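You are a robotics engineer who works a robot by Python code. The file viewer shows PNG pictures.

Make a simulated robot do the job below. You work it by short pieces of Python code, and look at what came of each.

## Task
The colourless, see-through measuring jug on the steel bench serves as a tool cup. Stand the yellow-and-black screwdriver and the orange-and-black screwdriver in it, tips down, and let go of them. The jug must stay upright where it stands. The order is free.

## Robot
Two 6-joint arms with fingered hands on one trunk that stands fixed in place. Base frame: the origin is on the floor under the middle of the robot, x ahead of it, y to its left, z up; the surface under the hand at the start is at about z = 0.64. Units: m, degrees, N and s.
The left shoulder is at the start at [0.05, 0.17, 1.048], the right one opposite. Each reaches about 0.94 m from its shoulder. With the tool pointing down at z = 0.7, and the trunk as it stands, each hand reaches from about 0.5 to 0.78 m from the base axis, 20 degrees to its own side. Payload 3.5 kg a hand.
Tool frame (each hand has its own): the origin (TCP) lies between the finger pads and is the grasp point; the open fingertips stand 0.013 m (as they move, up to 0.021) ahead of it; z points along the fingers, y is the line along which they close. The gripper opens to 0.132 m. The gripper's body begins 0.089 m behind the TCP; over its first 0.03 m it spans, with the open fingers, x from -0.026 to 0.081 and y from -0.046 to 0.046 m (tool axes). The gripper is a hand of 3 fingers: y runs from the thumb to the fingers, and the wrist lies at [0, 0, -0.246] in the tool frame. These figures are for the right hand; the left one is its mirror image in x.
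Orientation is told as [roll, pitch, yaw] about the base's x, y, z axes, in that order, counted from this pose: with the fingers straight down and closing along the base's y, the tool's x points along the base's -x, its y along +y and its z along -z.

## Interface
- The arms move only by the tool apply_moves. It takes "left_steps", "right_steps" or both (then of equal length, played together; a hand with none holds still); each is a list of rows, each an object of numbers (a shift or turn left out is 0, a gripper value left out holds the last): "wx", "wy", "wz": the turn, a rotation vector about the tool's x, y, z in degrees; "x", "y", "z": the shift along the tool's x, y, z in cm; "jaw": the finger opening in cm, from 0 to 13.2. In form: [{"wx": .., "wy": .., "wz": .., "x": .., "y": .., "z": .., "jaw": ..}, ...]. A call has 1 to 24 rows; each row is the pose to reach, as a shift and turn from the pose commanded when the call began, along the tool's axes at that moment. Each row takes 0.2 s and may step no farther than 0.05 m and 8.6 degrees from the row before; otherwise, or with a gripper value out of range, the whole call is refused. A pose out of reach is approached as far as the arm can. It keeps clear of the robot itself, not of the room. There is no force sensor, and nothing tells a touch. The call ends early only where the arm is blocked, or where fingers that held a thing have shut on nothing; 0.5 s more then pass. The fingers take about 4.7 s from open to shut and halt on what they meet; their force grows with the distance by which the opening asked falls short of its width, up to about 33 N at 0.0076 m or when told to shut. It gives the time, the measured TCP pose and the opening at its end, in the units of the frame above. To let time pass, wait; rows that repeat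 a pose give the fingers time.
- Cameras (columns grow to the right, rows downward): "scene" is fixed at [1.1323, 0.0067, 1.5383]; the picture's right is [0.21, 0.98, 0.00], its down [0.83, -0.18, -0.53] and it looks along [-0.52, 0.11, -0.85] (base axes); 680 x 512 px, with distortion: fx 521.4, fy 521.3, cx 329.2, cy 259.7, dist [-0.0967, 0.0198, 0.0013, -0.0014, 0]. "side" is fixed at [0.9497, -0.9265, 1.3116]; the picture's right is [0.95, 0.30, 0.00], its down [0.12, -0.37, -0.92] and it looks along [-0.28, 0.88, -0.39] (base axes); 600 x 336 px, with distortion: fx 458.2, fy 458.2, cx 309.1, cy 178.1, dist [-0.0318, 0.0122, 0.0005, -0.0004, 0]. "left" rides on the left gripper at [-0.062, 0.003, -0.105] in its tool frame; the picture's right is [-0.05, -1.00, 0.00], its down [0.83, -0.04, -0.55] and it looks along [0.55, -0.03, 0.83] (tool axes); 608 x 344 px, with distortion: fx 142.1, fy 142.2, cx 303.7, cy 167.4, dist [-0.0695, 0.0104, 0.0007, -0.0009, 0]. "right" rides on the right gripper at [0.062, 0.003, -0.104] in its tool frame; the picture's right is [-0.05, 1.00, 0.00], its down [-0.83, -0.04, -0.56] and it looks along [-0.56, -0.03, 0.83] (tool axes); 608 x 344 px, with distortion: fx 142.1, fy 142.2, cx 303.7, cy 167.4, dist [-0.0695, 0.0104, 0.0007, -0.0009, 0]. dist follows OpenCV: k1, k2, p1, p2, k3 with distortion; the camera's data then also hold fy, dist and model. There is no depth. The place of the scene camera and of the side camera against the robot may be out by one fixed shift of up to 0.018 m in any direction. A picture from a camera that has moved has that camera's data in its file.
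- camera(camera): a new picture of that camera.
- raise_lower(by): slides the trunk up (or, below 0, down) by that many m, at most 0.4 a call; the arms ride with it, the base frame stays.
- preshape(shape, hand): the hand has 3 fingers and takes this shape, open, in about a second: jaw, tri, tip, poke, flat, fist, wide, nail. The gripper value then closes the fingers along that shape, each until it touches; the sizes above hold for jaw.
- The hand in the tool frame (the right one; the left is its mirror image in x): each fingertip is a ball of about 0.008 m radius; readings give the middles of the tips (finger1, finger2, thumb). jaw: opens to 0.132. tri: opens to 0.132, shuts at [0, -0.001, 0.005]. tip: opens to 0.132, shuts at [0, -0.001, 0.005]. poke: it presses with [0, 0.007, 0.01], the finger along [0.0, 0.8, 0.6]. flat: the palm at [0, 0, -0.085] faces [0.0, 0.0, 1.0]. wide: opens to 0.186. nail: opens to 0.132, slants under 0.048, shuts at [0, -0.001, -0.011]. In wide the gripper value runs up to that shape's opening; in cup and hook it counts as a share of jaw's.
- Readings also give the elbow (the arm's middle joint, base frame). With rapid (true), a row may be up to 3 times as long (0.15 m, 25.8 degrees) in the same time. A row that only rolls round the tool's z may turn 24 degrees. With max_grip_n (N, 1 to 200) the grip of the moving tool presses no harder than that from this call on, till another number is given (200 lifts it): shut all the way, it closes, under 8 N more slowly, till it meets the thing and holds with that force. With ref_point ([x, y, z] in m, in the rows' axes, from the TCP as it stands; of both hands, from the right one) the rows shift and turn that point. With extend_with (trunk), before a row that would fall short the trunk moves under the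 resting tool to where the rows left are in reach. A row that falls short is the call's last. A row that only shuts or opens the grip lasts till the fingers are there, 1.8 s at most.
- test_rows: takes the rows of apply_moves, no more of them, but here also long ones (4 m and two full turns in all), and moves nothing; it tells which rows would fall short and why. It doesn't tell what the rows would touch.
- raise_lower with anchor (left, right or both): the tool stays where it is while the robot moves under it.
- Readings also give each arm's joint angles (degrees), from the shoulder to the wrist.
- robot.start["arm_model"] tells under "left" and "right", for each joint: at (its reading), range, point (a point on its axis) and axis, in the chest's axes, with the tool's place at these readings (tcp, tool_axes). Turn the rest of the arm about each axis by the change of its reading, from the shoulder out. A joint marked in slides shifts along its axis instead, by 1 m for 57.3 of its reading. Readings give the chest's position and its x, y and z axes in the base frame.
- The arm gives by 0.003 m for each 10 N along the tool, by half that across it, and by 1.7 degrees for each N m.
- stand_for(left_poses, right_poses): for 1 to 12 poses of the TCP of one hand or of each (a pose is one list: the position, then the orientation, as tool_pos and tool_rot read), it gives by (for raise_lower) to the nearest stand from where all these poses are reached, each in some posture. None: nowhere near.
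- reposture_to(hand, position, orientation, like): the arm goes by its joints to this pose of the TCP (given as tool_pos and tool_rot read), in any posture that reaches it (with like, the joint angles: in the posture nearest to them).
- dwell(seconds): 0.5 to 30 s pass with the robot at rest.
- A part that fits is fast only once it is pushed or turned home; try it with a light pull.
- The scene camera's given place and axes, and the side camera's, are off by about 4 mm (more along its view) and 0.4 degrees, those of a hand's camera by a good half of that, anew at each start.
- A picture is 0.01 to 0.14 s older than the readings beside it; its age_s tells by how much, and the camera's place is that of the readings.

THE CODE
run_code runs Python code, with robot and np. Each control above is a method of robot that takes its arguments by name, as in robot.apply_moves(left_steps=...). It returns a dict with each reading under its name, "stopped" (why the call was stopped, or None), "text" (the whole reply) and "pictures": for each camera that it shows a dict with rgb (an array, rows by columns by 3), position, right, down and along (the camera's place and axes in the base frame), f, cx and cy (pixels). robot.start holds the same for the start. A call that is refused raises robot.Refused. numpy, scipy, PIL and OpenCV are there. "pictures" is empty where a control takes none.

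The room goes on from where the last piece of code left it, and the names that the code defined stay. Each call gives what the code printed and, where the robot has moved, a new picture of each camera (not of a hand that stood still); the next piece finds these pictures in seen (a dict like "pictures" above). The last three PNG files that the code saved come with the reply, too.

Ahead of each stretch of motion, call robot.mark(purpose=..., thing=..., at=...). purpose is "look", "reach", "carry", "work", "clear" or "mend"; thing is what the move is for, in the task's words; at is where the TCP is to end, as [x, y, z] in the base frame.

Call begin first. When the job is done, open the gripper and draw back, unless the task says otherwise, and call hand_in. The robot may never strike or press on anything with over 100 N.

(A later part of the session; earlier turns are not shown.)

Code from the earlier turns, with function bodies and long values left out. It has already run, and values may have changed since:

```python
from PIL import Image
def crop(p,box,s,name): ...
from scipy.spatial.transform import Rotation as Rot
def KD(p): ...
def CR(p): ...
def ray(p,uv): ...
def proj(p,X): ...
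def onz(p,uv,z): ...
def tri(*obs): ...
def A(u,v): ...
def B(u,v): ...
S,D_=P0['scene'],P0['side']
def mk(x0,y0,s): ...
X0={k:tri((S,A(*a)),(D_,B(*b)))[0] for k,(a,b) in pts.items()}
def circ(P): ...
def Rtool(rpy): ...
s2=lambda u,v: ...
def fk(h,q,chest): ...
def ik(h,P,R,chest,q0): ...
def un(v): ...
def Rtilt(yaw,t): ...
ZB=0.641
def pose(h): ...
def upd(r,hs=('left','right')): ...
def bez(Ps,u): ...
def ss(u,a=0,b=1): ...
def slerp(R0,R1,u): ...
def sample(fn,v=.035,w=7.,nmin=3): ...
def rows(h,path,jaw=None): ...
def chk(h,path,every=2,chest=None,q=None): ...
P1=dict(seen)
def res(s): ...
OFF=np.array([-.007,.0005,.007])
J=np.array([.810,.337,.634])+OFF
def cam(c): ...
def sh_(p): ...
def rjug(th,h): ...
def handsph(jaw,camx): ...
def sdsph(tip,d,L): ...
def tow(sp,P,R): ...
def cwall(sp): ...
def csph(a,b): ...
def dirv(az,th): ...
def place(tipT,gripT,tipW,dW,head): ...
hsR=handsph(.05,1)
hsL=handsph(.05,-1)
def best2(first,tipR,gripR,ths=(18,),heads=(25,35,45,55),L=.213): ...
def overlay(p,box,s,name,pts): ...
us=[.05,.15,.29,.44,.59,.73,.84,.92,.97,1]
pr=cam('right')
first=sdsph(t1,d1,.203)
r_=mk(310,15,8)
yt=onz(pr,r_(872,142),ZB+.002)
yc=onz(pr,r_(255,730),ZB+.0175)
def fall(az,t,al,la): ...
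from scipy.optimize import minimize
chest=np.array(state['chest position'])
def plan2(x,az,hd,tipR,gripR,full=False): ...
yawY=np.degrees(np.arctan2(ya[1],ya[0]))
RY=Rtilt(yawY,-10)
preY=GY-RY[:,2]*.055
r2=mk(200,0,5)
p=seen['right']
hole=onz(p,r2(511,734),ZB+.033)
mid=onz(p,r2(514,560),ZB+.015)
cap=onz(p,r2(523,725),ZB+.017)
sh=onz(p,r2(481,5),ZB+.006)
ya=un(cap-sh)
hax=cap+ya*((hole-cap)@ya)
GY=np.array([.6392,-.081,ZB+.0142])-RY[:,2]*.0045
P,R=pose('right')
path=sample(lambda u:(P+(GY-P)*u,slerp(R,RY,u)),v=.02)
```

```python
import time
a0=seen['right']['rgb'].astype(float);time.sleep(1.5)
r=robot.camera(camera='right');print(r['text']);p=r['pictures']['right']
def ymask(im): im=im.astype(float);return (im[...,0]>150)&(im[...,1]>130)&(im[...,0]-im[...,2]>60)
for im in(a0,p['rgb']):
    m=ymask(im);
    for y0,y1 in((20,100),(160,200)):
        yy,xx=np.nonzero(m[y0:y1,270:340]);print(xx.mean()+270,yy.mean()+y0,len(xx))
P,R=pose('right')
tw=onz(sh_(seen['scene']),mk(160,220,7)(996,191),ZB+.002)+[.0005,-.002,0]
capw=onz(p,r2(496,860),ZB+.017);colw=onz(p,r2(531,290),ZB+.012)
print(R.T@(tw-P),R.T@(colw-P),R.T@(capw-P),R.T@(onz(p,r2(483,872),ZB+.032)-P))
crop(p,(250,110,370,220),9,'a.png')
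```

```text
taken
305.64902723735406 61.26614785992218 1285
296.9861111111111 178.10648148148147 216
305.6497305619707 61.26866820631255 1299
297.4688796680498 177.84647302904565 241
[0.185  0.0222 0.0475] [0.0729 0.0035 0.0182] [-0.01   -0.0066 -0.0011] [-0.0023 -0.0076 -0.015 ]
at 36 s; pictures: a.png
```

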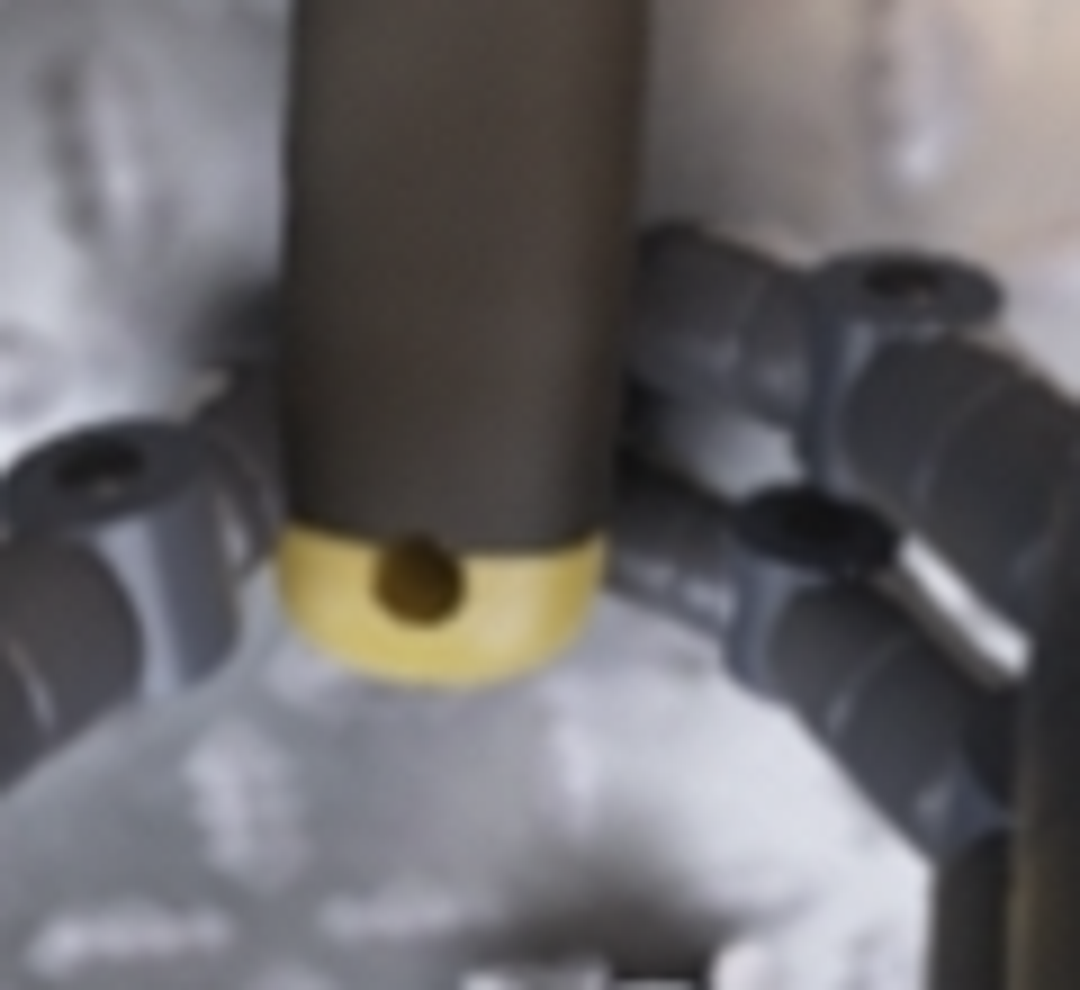

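```python
tR=np.array([.185,.019,.0475]);gR=np.array([0,-.005,.0012]);sdR=sdsph(tR,un(gR-tR),.214)
sol={}
for az,hd in((-70,15),(-80,15),(-80,10),(-70,20)):
    s=minimize(plan2,[3,-2,2,1.5,-2,1.5],args=(az,hd,tR,gR),method='Nelder-Mead',options=dict(maxfev=250))
    ps,cl=plan2(s.x,az,hd,tR,gR,True);sol[az,hd]=(s.x,ps)
    q=[-26,105,0,14,0,-40,-90];qs=[]
    for p_,r in ps: q=ik('right',p_,r,chest,q);qs.append(q)
    print(az,hd,s.x.round(2),cl,qs[0][4:].round(),qs[-1][4:].round())
x2,ps=sol[-70,15];Pp,Rp=ps[0];Pf,Rf=ps[-1]
P,R=pose('right');Pl=P+[0,0,.03]
path=sample(lambda u:(bez([Pl,Pl+[0,0,.2],Pp+[-.07,-.16,.04],Pp],u),slerp(R,Rp,ss(u,0,1))),v=.034,w=6.5)
chk('right',path+[(Pf,Rf)],3)
LH=tow(hsL,*pose('left'))
print(len(path),[round(float(cwall(tow(sdR,*p_))),3) for p_ in path]);print([round(float((p_+r@tR)[2]),3) for p_,r in path])
print('to left hand',min(csph(tow(hsR,*p_),LH) for p_ in path+ps),Pp-Rp[:,2]*.246,LH[-1])
print(robot.test_rows(right_steps=rows('right',path[1::2]+ps[::2]))['text'])
```

```text
-70 15 [ 3.3  -2.09  2.11  1.42 -1.99  1.62] [0.0055 0.006  0.0261 0.0419 0.6631] [-29. -33. -52.] [-48. -22. -25.]
-80 15 [ 3.44 -1.87  2.31  1.82 -1.37  1.66] [0.0055 0.006  0.0235 0.0449 0.651 ] [-32. -29. -48.] [-62. -18. -10.]
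-80 10 [ 3.44 -1.87  2.31  1.82 -1.37  1.66] [0.0055 0.006  0.0236 0.042  0.6607] [-40. -35. -40.] [-63. -25.  -8.]
-70 20 [ 3.3  -2.09  2.11  1.42 -1.99  1.62] [0.0055 0.006  0.026  0.0448 0.6555] [-18. -28. -63.] [-40. -15. -35.]
0 [ 0.6404 -0.0826  0.6997] [ -5.3  94.1   0.   11.6   8.  -99.7 -35.9]
3 [ 0.6482 -0.0666  0.7866] [  -7.5  102.5    0.    11.4    5.9 -101.7  -37.2]
6 [ 0.6682 -0.0251  0.8676] [-13.1 110.    0.   10.6   0.4 -94.2 -42.1]
9 [0.6913 0.0234 0.9218] [-18.8 113.3   0.    9.8  -5.5 -82.1 -47.3]
12 [0.7178 0.0795 0.9623] [-24.  113.3   0.    9.3 -11.1 -66.8 -52.2]
15 [0.7508 0.1505 0.9916] [-28.6 110.2   0.    9.9 -16.9 -48.8 -56.3]
18 [0.7918 0.241  0.999 ] [-33.  105.2   0.   12.6 -25.3 -34.1 -54.8]
21 [0.7932 0.3007 0.8269] [-36.8  89.3   0.   13.2 -48.3 -21.9 -25.1]
21 [0.328, 0.325, 0.321, 0.315, 0.308, 0.299, 0.289, 0.277, 0.264, 0.248, 0.231, 0.211, 0.189, 0.165, 0.138, 0.108, 0.075, 0.045, 0.029, 0.033, 0.039]
[0.684, 0.704, 0.731, 0.754, 0.771, 0.784, 0.793, 0.799, 0.803, 0.805, 0.808, 0.809, 0.811, 0.813, 0.814, 0.816, 0.817, 0.817, 0.814, 0.81, 0.808]
to left hand 0.11454337617179414 [0.5802 0.1938 1.0566] [0.4684 0.403  1.0588 0.06  ]
every row is in reach
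right fingertips at the last pose, as now bent (base frame): [[0.786, 0.324, 0.819], [0.795, 0.315, 0.84], [0.799, 0.284, 0.821]]
at 36 s; pictures: scene, side
```

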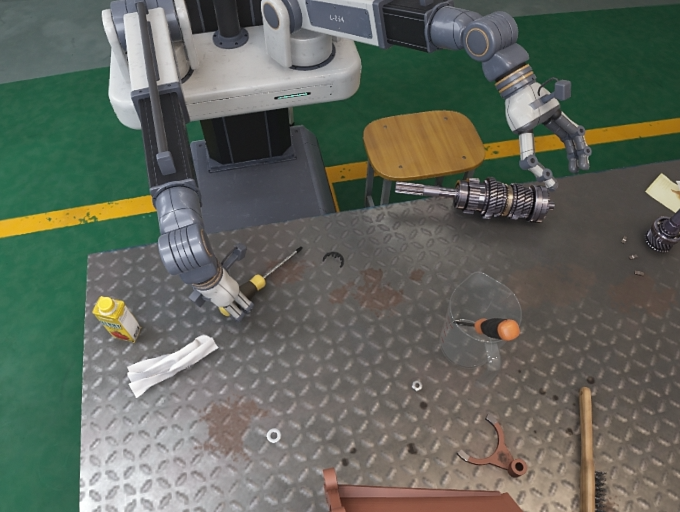

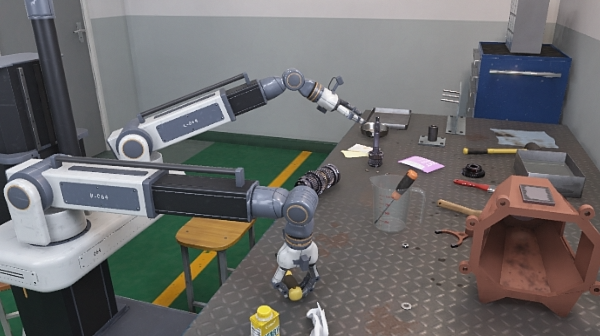

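```python
def ycent(im):
    m=ymask(im);o=[]
    for y0,y1 in((20,100),(160,200)):
        yy,xx=np.nonzero(m[y0:y1,260:350]);o+=[xx.mean()+260,yy.mean()+y0]
    return np.array(o)
y0=ycent(p['rgb'])
robot.mark(purpose='carry',thing='yellow-and-black screwdriver',at=Pf.round(4).tolist())
upd(robot.apply_moves(right_steps=rows('right',[(P+[0,0,z],R) for z in(.007,.018,.03)])),['right'])
y1=ycent(cam('right')['rgb']);print(y0,y1)
if np.abs(y1-y0).max()<3:
    upd(robot.apply_moves(right_steps=rows('right',path)),['right'])
    print(ycent(cam('right')['rgb']))
    crop(cam('scene'),(400,170,560,380),6,'b.png')
    crop(cam('side'),(335,80,445,240),7,'c.png')
crop(cam('right'),(200,0,420,210),5,'a.png')
```

```text
t 37.0 stopped None chest [0.0009, -0.0006, 0.8964]
right [0.64, -0.0832, 0.6879] [0.1, 9.5, -47.9] 0.0225 [[0.0117, 0.0204, 0.0063], [-0.0114, 0.0144, 0.0055], [0.0002, -0.0196, 0.003]] [-5.2, 93.2, 0.0, 11.4, 7.7, -98.8, -36.1]
[305.6497  61.2687 297.4689 177.8465] [305.4103  62.7833 297.8417 177.2125]
t 42.2 stopped None chest [0.0009, -0.0002, 0.8964]
right [0.8055, 0.2718, 0.9952] [32.1, -72.1, -14.0] 0.0225 [[0.0117, 0.0204, 0.0063], [-0.0114, 0.0144, 0.0055], [0.0002, -0.0196, 0.003]] [-34.3, 104.2, 0.0, 13.9, -27.2, -32.8, -52.8]
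[298.1116  63.0744 301.5732 180.1341]
at 42 s; pictures: scene, right, side, b.png, c.png, a.png
```

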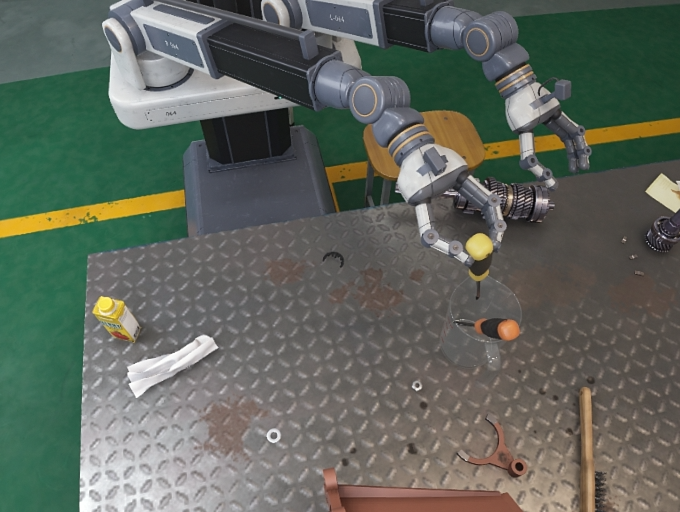

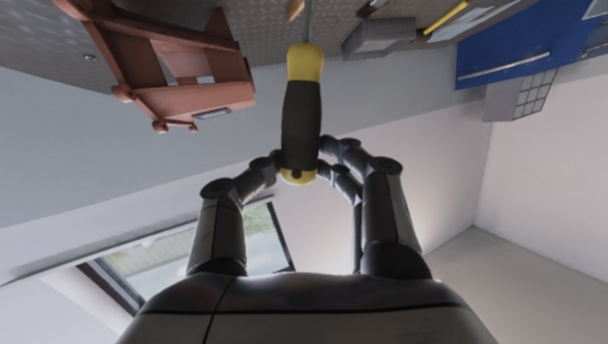

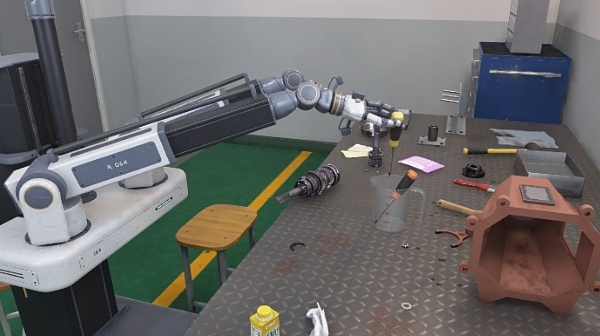

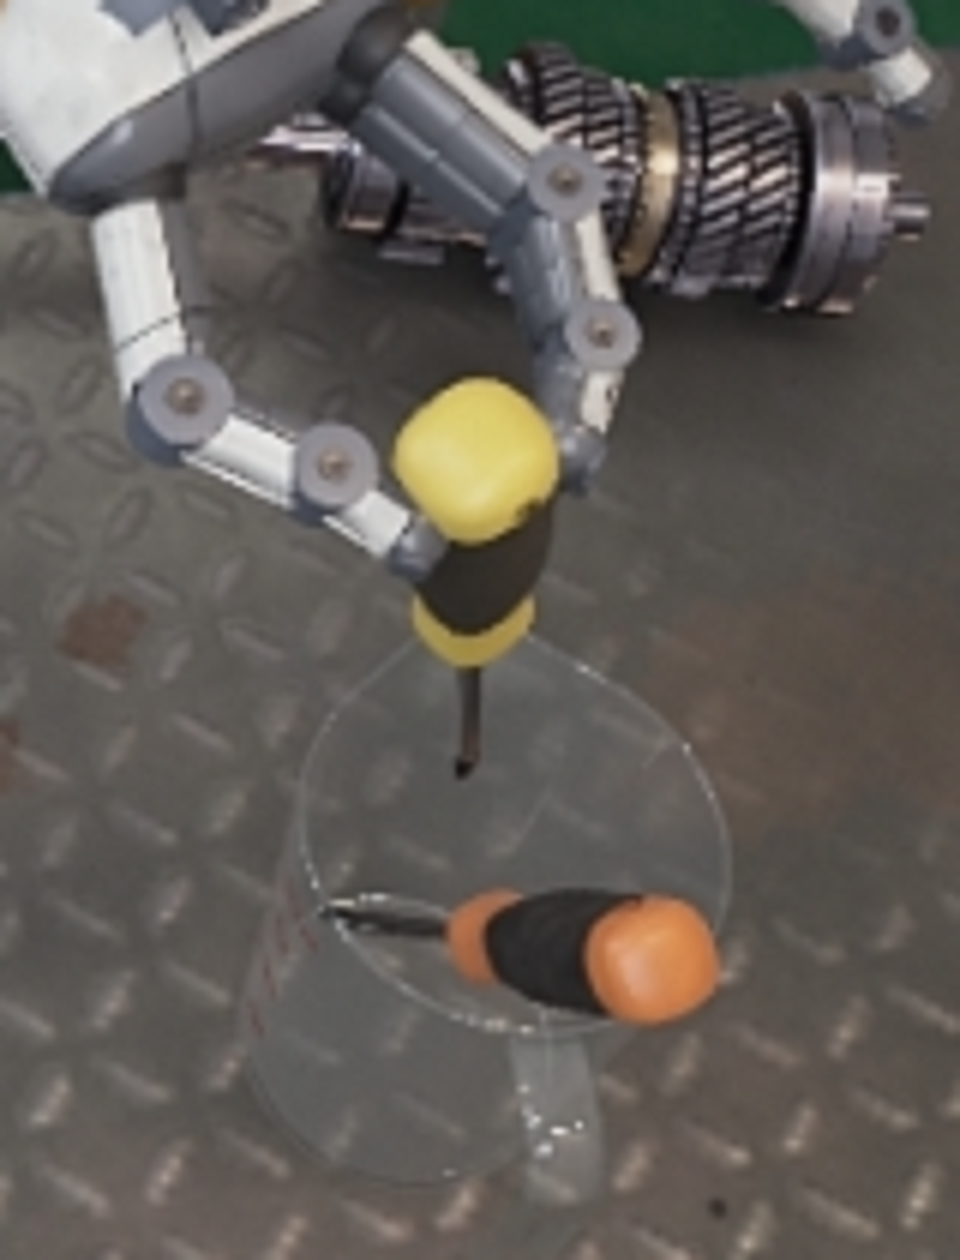

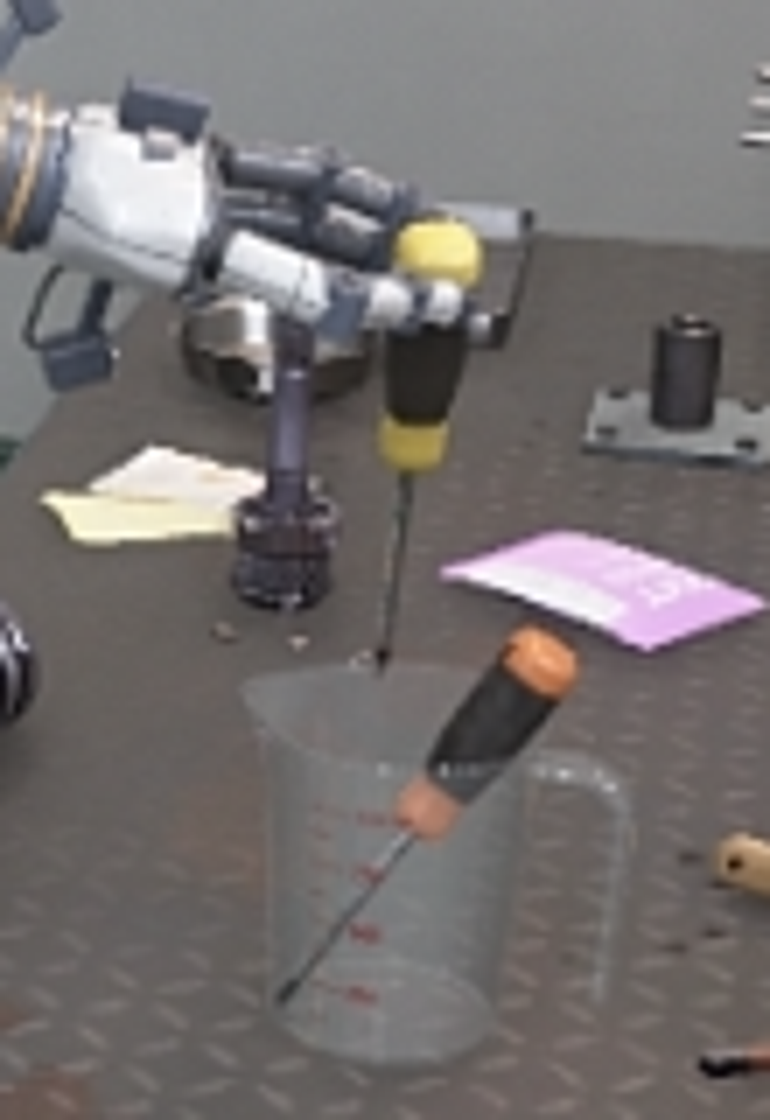

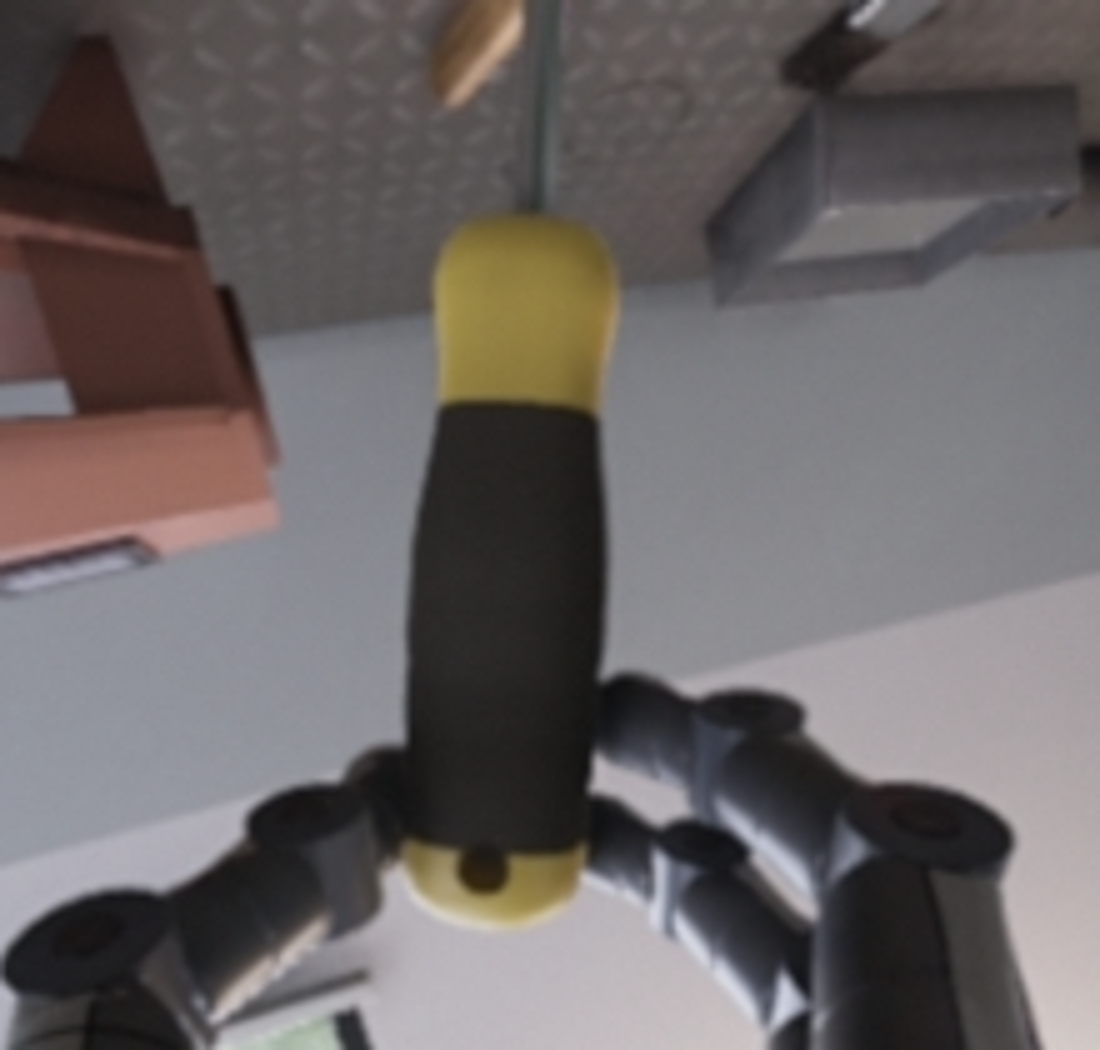

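```python
P,R=pose('right');sc,sd_=sh_(seen['scene']),sh_(seen['side']);b=mk(400,170,6);c=mk(335,80,7)
t2,e=tri((sc,b(462,774)),(sd_,c(381,672)));c2,e2=tri((sc,b(476,462)),(sd_,c(438,262)))
print(t2,e,P+R@tR,c2,e2,np.linalg.norm(c2-t2))
tR2=R.T@(t2-P);cR=R.T@(c2-P);gR2=cR+un(tR2-cR)*.015;print(tR2,gR2)
sdR=sdsph(tR2,un(gR2-tR2),.215)
def way(x,az,hd):
    al,la,t=x
    tw=J-dirv(az,90)*al/100+dirv(az+90,90)*la/100;tw[2]=ZB+.0055
    Pf,Rf=place(tR2,gR2,tw,dirv(az,10*t),hd);o=[]
    for u in us:
        r=slerp(R,Rf,u);o.append((t2+(tw-t2)*u-r@tR2,r))
    return o
def cl2(o): 
    h=tow(hsR,*o[-1]);return np.array([min(cwall(tow(sdR,*p_)) for p_ in o),min(csph(tow(sdR,*p_),first) for p_ in o),cwall(h),csph(h,first)])
sol={}
for az in(-70,-78,-85):
    s=minimize(lambda x:-x[2]+300*np.maximum(0,[.005,.006,.01,.01]-cl2(way(x,az,14))).sum(),[3.3,-2,2.1],method='Nelder-Mead')
    sol[az]=way(s.x,az,14);print(az,s.x,cl2(sol[az]));chk('right',sol[az],5)
print([round(float(cwall(tow(sdR,*p_))),4) for p_ in sol[-78]],[round(float(csph(tow(sdR,*p_),first)),4) for p_ in sol[-78]])
```

```text
[0.7929 0.3193 0.8101] [0.0018, 0.0018] [0.7882 0.3187 0.8099] [0.8091 0.2679 1.0001] [0.0013, 0.0013] 0.19745599909024159
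[0.1834 0.0182 0.0519] [ 0.0083 -0.0022  0.0046]
-70 [ 3.4289 -1.9721  2.1771] [0.005  0.006  0.0243 0.0409]
0 [0.8049 0.2731 0.9868] [-34.5 103.4   0.   13.9 -28.  -32.3 -51.7]
5 [0.7972 0.2913 0.8715] [-36.1  93.7   0.   13.2 -39.1 -25.6 -34.8]
9 [0.7941 0.2985 0.8255] [-36.7  89.7   0.   13.2 -45.2 -23.3 -26.3]
-78 [ 3.3458 -2.1209  2.3619] [0.005  0.006  0.0231 0.0462]
0 [0.8047 0.2728 0.9867] [-34.5 103.3   0.   13.8 -28.1 -32.  -51.5]
5 [0.793  0.2872 0.8699] [-36.   92.6   0.   12.6 -44.  -22.7 -28.9]
9 [0.7882 0.293  0.8231] [-36.6  88.2   0.   12.6 -54.8 -19.8 -15.5]
-85 [ 3.4359 -1.9741  2.4625] [0.005  0.0061 0.0219 0.049 ]
0 [0.8044 0.2728 0.9866] [-34.5 103.3   0.   13.8 -28.3 -31.8 -51.3]
5 [0.79   0.2869 0.869 ] [-36.1  91.7   0.   12.3 -50.8 -20.5 -22.1]
9 [0.7842 0.2927 0.8216] [-36.8  86.8   0.   12.2 -67.7 -17.7  -2.4]
[0.0403, 0.0378, 0.0369, 0.0335, 0.0272, 0.0201, 0.0141, 0.0096, 0.0067, 0.005] [0.0363, 0.0289, 0.0198, 0.0118, 0.0113, 0.01, 0.0086, 0.0074, 0.0065, 0.006]
at 42 s; pictures: none, as the robot has not moved
```

```python
path=[(p_+[0,0,.0015*u],r) for (p_,r),u in zip(sol[-78],us)]
robot.mark(purpose='carry',thing='yellow-and-black screwdriver',at=path[-1][0].round(4).tolist())
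upd(robot.apply_moves(right_steps=rows('right',path)),['right'])
P,R=pose('right');print(P+R@tR2)
crop(cam('scene'),(410,240,550,390),8,'b.png')
crop(cam('side'),(345,140,440,240),10,'c.png')
crop(cam('right'),(200,0,420,210),5,'a.png')
```

```text
t 44.6 stopped None chest [0.0009, -0.0002, 0.8964]
right [0.7877, 0.2913, 0.825] [52.3, -68.3, -34.1] 0.0227 [[0.012, 0.0219, 0.0051], [-0.0114, 0.0144, 0.0055], [0.0002, -0.0202, 0.0039]] [-36.4, 88.5, 0.0, 12.4, -53.6, -19.7, -16.8]
[0.7742 0.3635 0.6482]
at 45 s; pictures: scene, right, side, b.png, c.png, a.png
```

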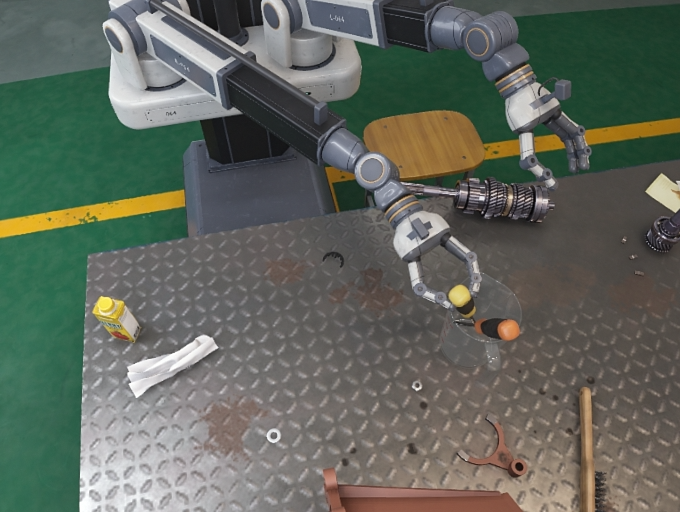

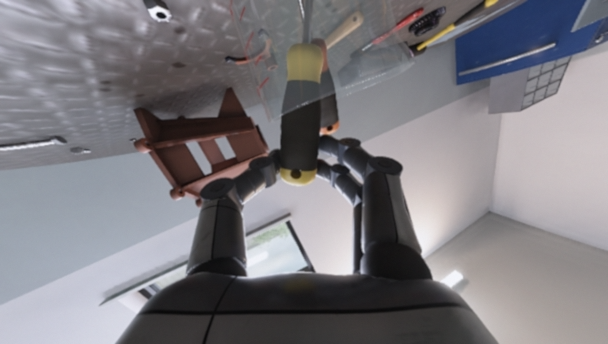

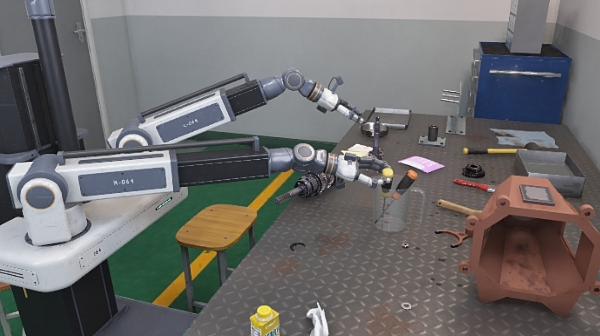

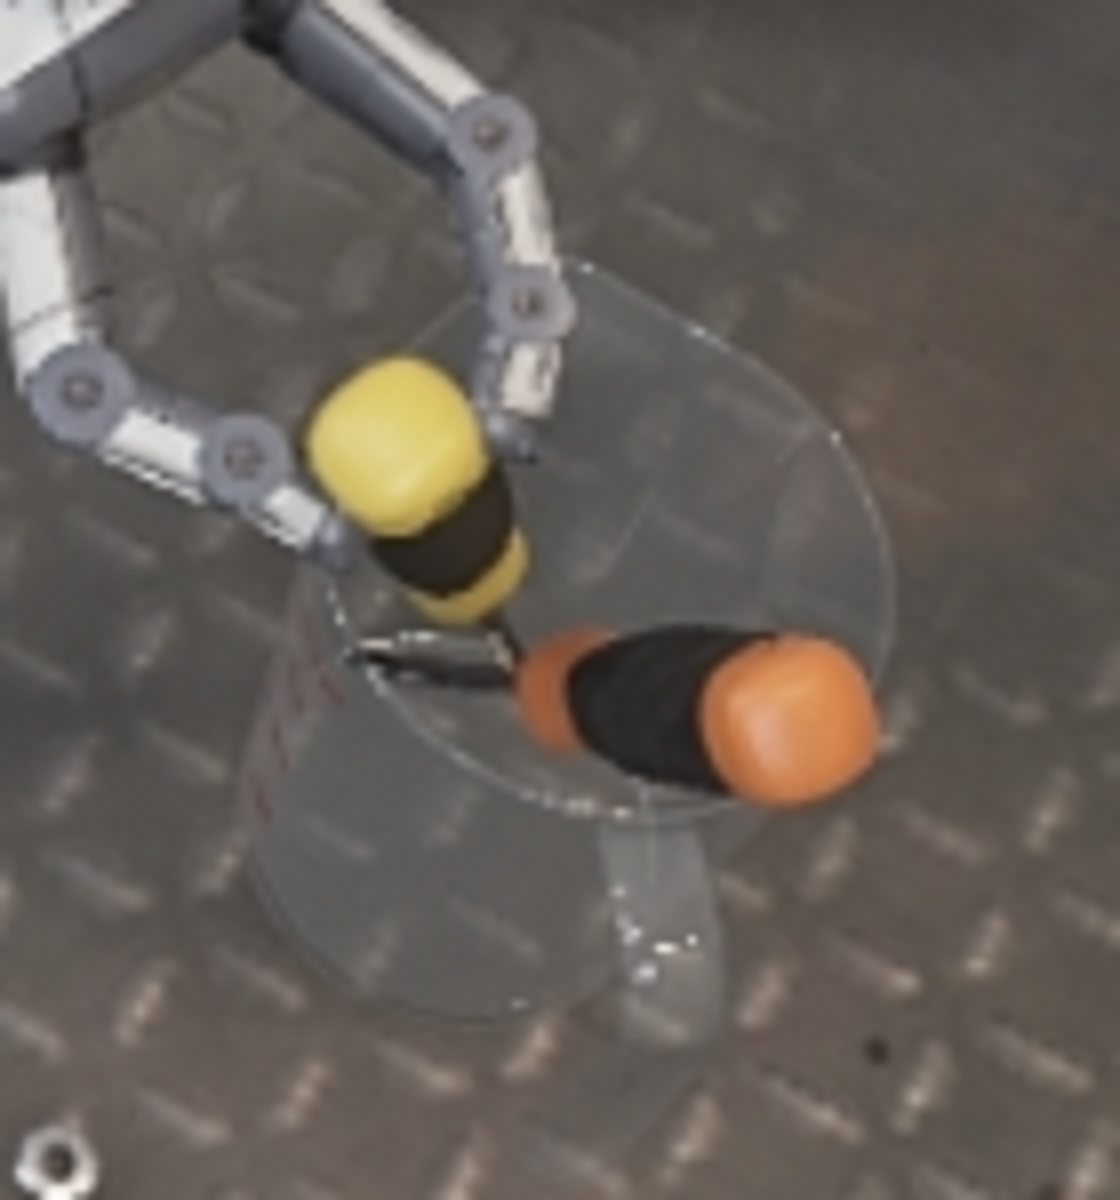

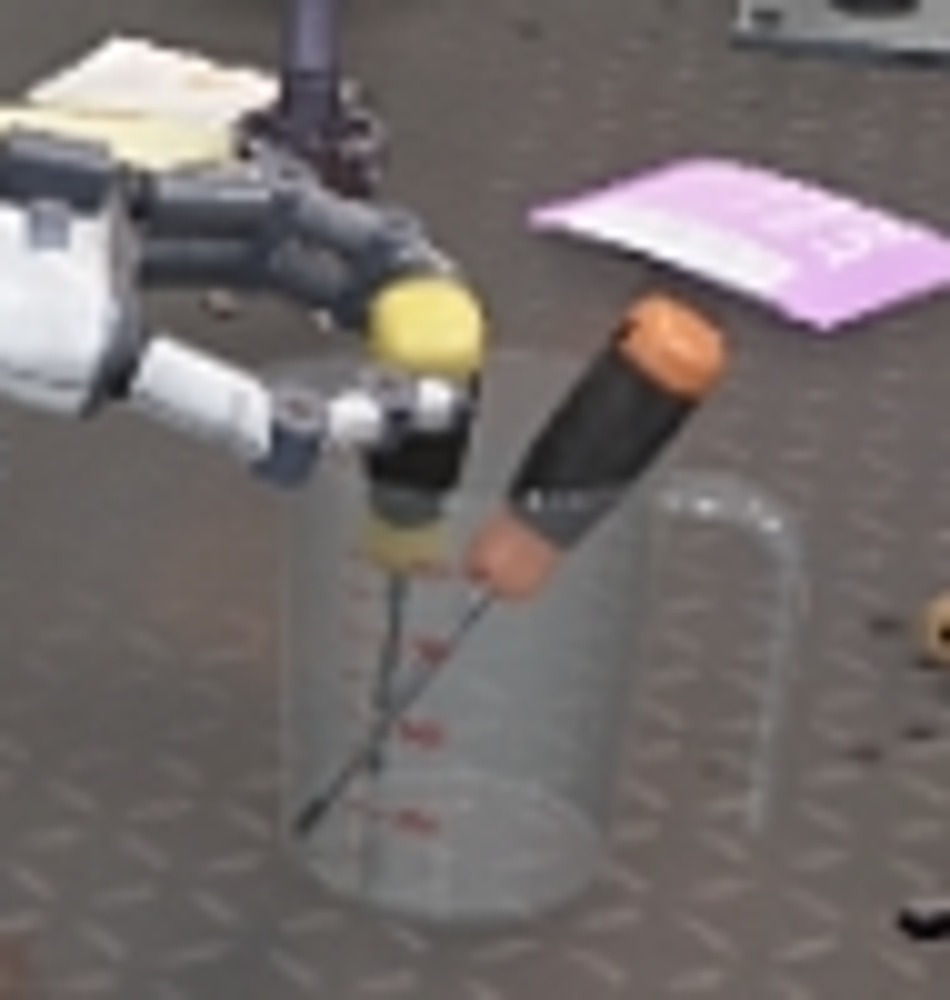

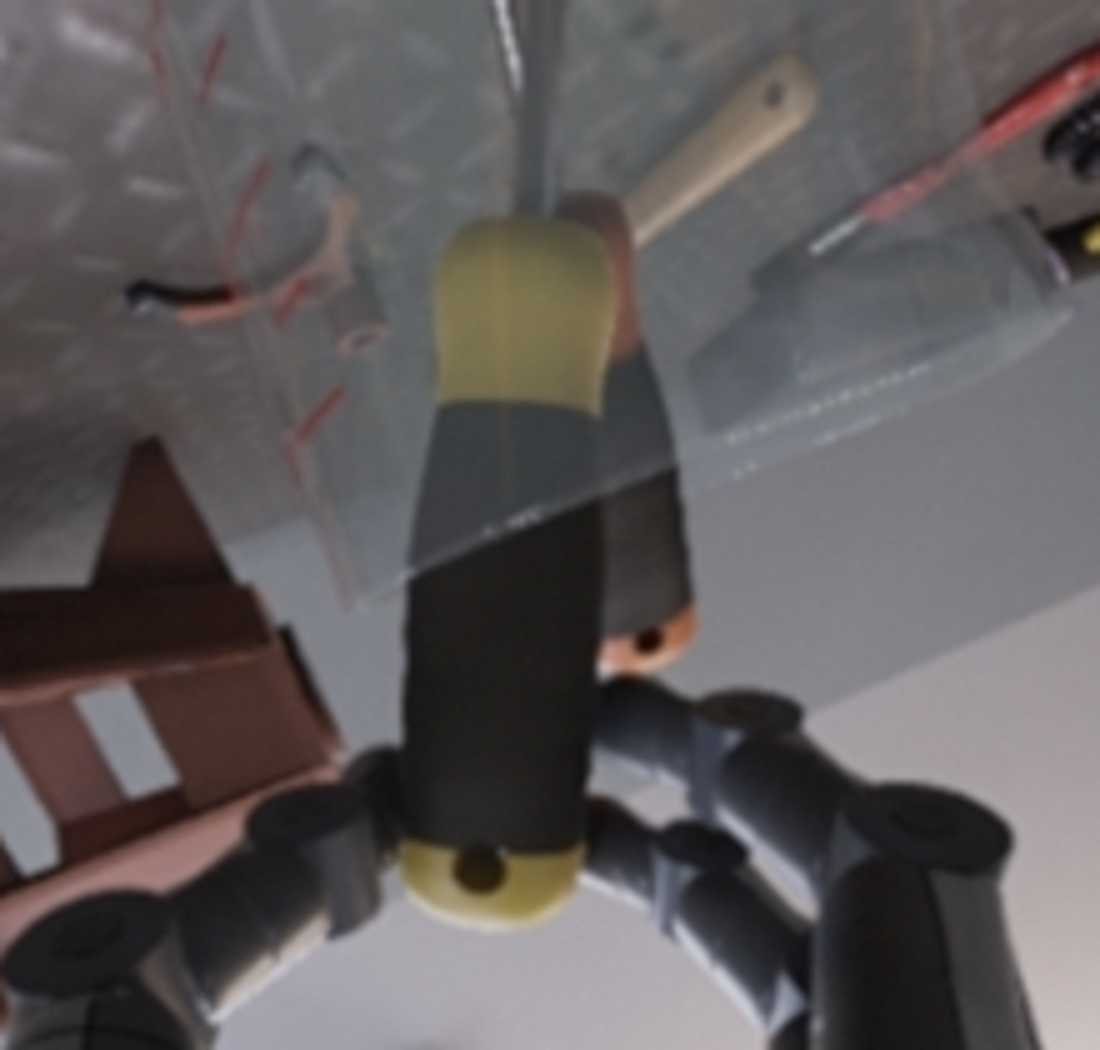

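```python
P,R=pose('right')
uv=(proj(sh_(seen['side']),P+R@tR2)[0]+.5-[345,140])*10-.5;print('tip expected at',uv)
park=np.array([.66,.19,.91]);Rk=Rot.from_euler('z',-5,degrees=True).as_matrix()@R
path=[(P,R)]+sample(lambda u:(bez([P,P-R[:,2]*.11+[0,0,.025],park],u),slerp(R,Rk,u)),v=.028)
hs=handsph(.075,1);print([round(float(cwall(tow(hs,*p_))),3) for p_ in path]);chk('right',path,3)
print('left hand',min(csph(tow(hs,*p_),LH) for p_ in path))
if np.linalg.norm(uv-[372,778])<20:
    robot.mark(purpose='clear',thing='yellow-and-black screwdriver',at=park.tolist())
    upd(robot.apply_moves(right_steps=rows('right',path,7.5)),['right'])
    crop(cam('scene'),(410,240,550,390),8,'b.png')
    crop(cam('side'),(345,140,440,240),10,'c.png')
```

```text
tip expected at [376.2795 781.6101]
[0.029, 0.034, 0.046, 0.058, 0.075, 0.097, 0.12, 0.144, 0.159, 0.167]
0 [0.7877 0.2913 0.825 ] [-36.5  88.5   0.   12.5 -53.4 -19.8 -17. ]
3 [0.7434 0.2718 0.8482] [-38.   90.6   0.    9.9 -53.1 -23.3 -17.3]
6 [0.686  0.2296 0.8851] [-39.1  94.7   0.    6.1 -50.8 -28.4 -20.1]
9 [0.66 0.19 0.91] [-38.1  98.    0.    3.8 -47.2 -31.1 -24.2]
left hand 0.11804091918793795
t 48.2 stopped None chest [0.0007, -0.0003, 0.8964]
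right [0.658, 0.1899, 0.9087] [52.9, -68.2, -39.5] 0.0752 [[0.0118, 0.0459, 0.0053], [-0.0121, 0.044, 0.0053], [0.0006, -0.0466, 0.0039]] [-38.3, 98.0, 0.0, 3.7, -47.9, -31.0, -23.5]
at 48 s; pictures: scene, right, side, b.png, c.png
```

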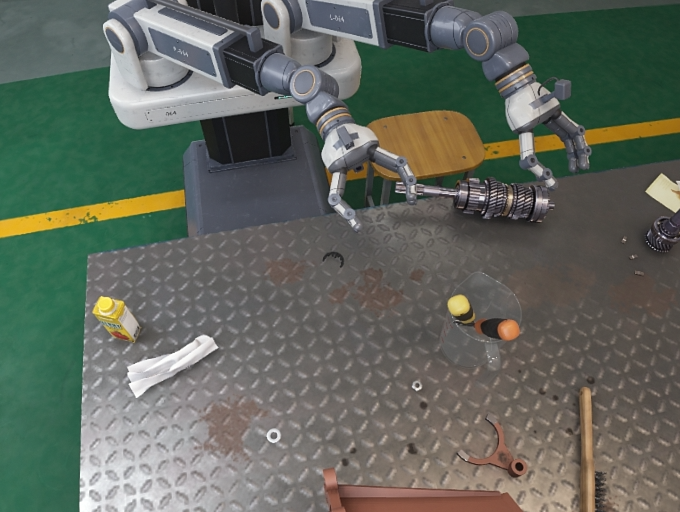

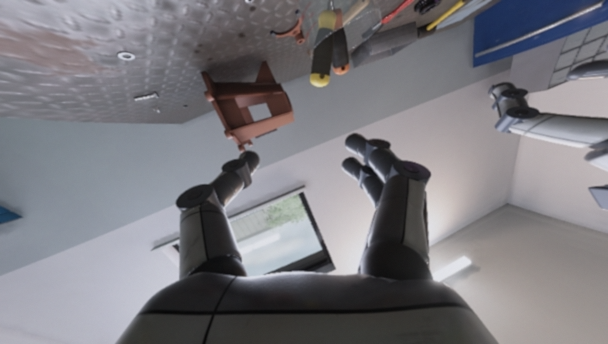

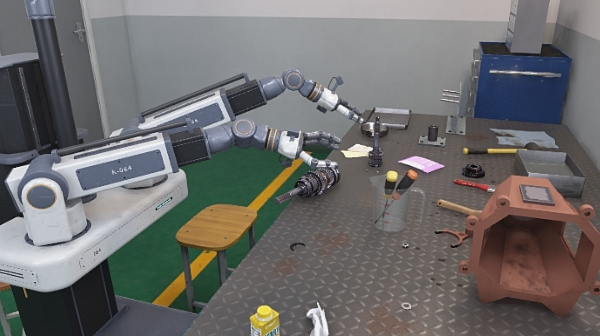

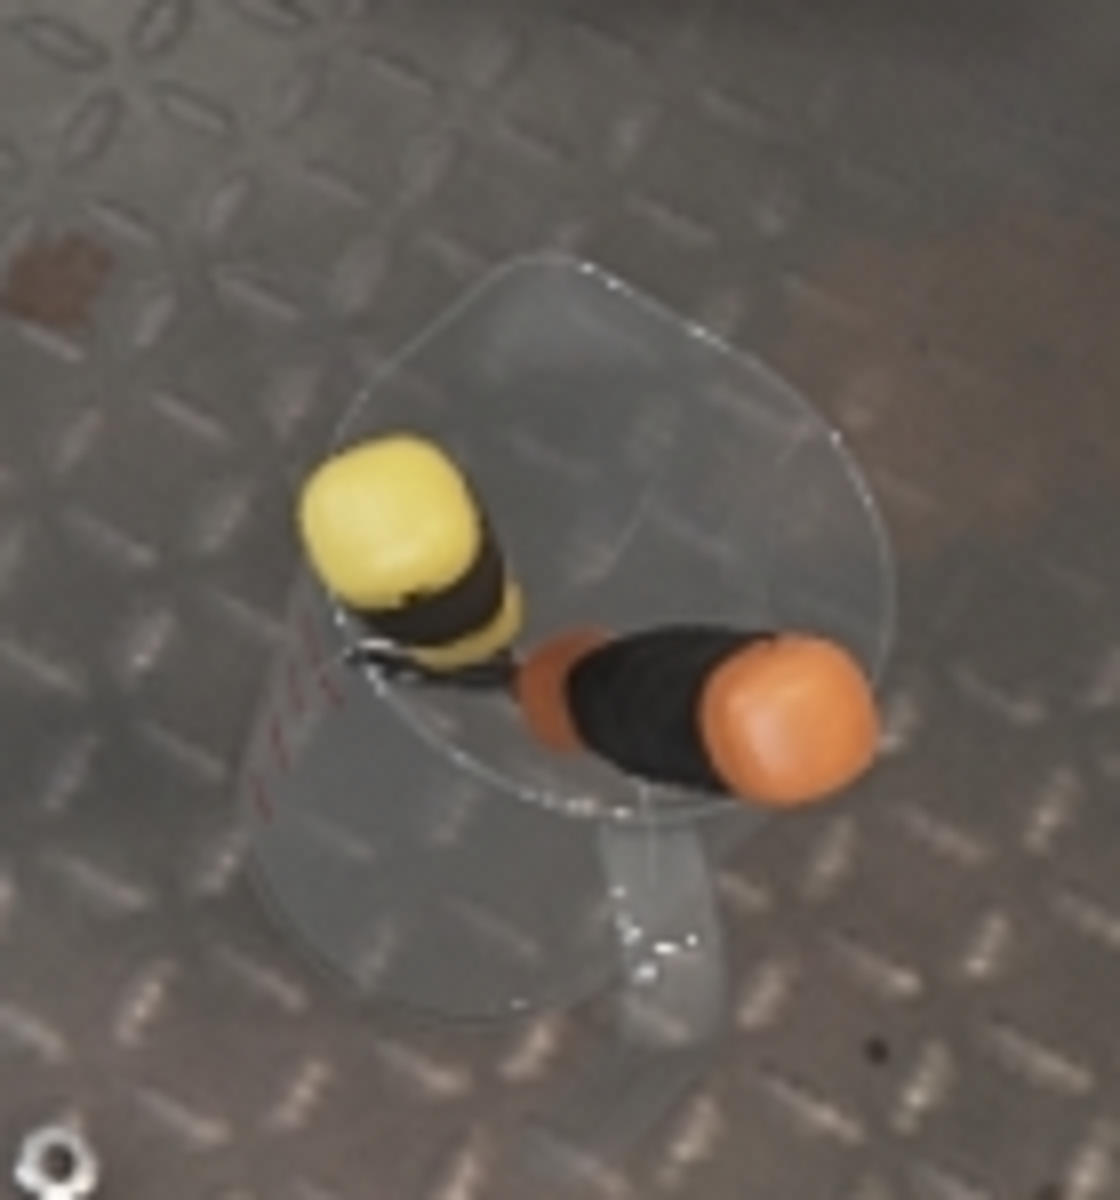

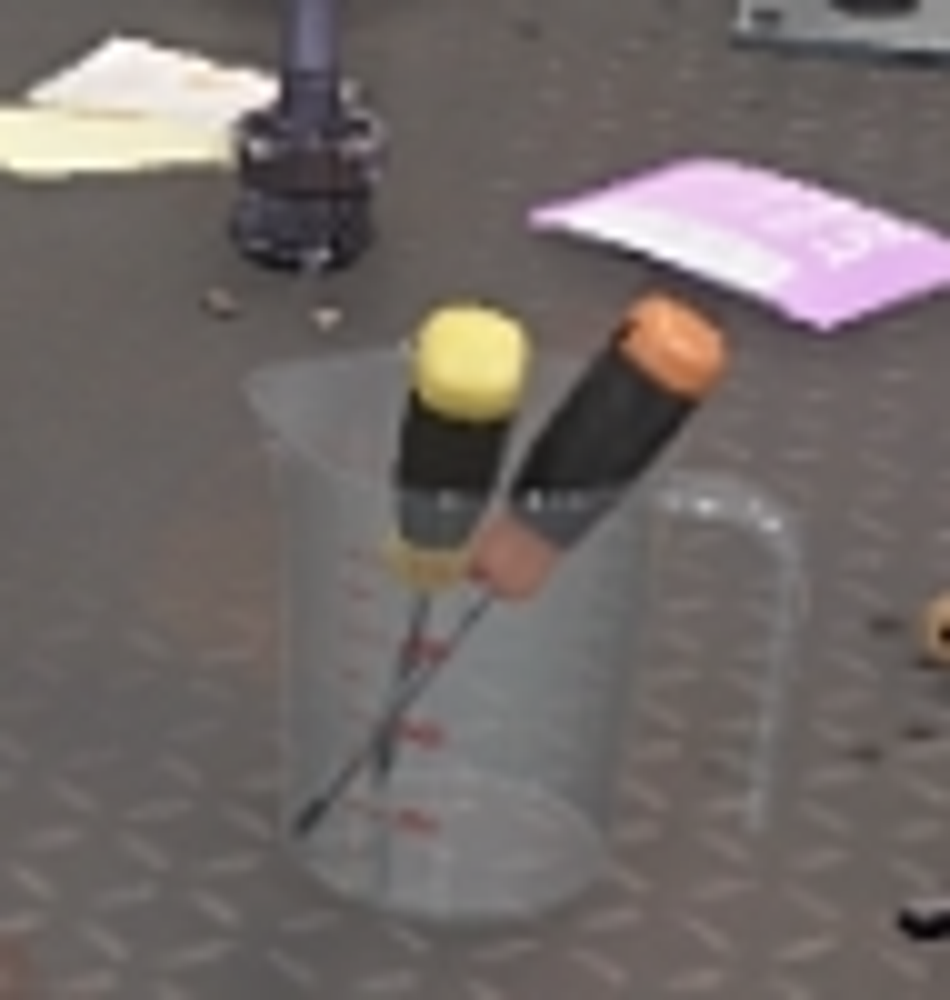

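```python
time.sleep(2)
s=cam('scene');d=cam('side')
def df(a,b): return np.clip(np.abs(a.astype(float)*b.mean()/a.mean()-b)*3,0,255).astype(np.uint8)
Image.fromarray(np.hstack([s['rgb'],df(s['rgb'],S['rgb'])])).save('a.png')
Image.fromarray(np.hstack([d['rgb'],df(d['rgb'],D_['rgb'])])).save('b.png')
print('change round the jug since release',np.abs(s['rgb'][270:375,435:530].astype(float)-seen['scene']['rgb'][270:375,435:530]).mean())
c2,e=tri((sh_(s),mk(410,240,8)(390,522)),(sh_(d),mk(345,140,10)(470,364)));t2=onz(sh_(d),mk(345,140,10)(379,785),.645)
print(c2,t2,np.linalg.norm(c2-t2),np.degrees(np.arccos(un(c2-t2)[2])))
```

```text
change round the jug since release 0.8004344193817878
[0.8046 0.2804 0.8259] [0.7747 0.3675 0.645 ] 0.20294843395516962 26.975924163663457
at 48 s; pictures: a.png, b.png
```

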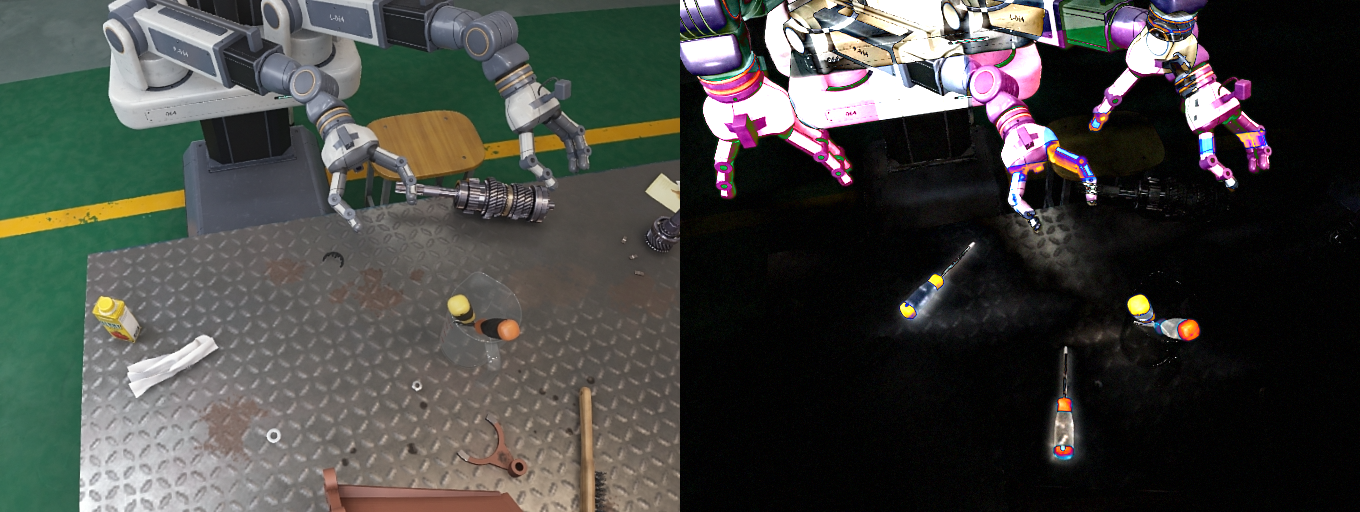

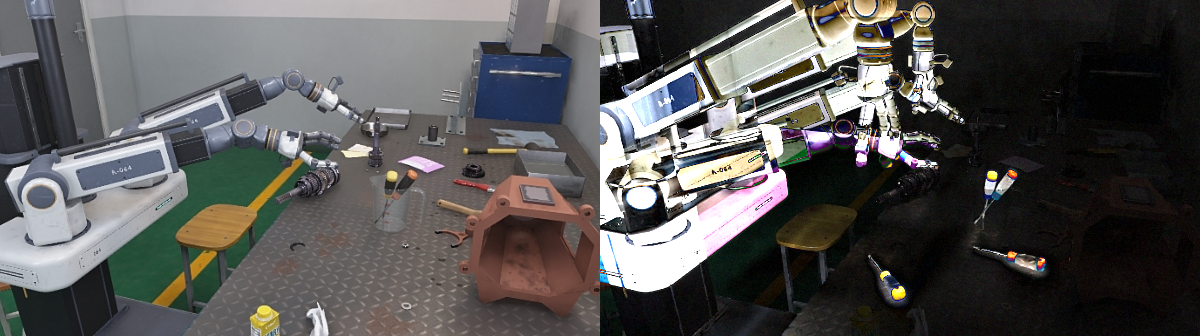

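Request:
hand_in()

```text
Handed in.
```

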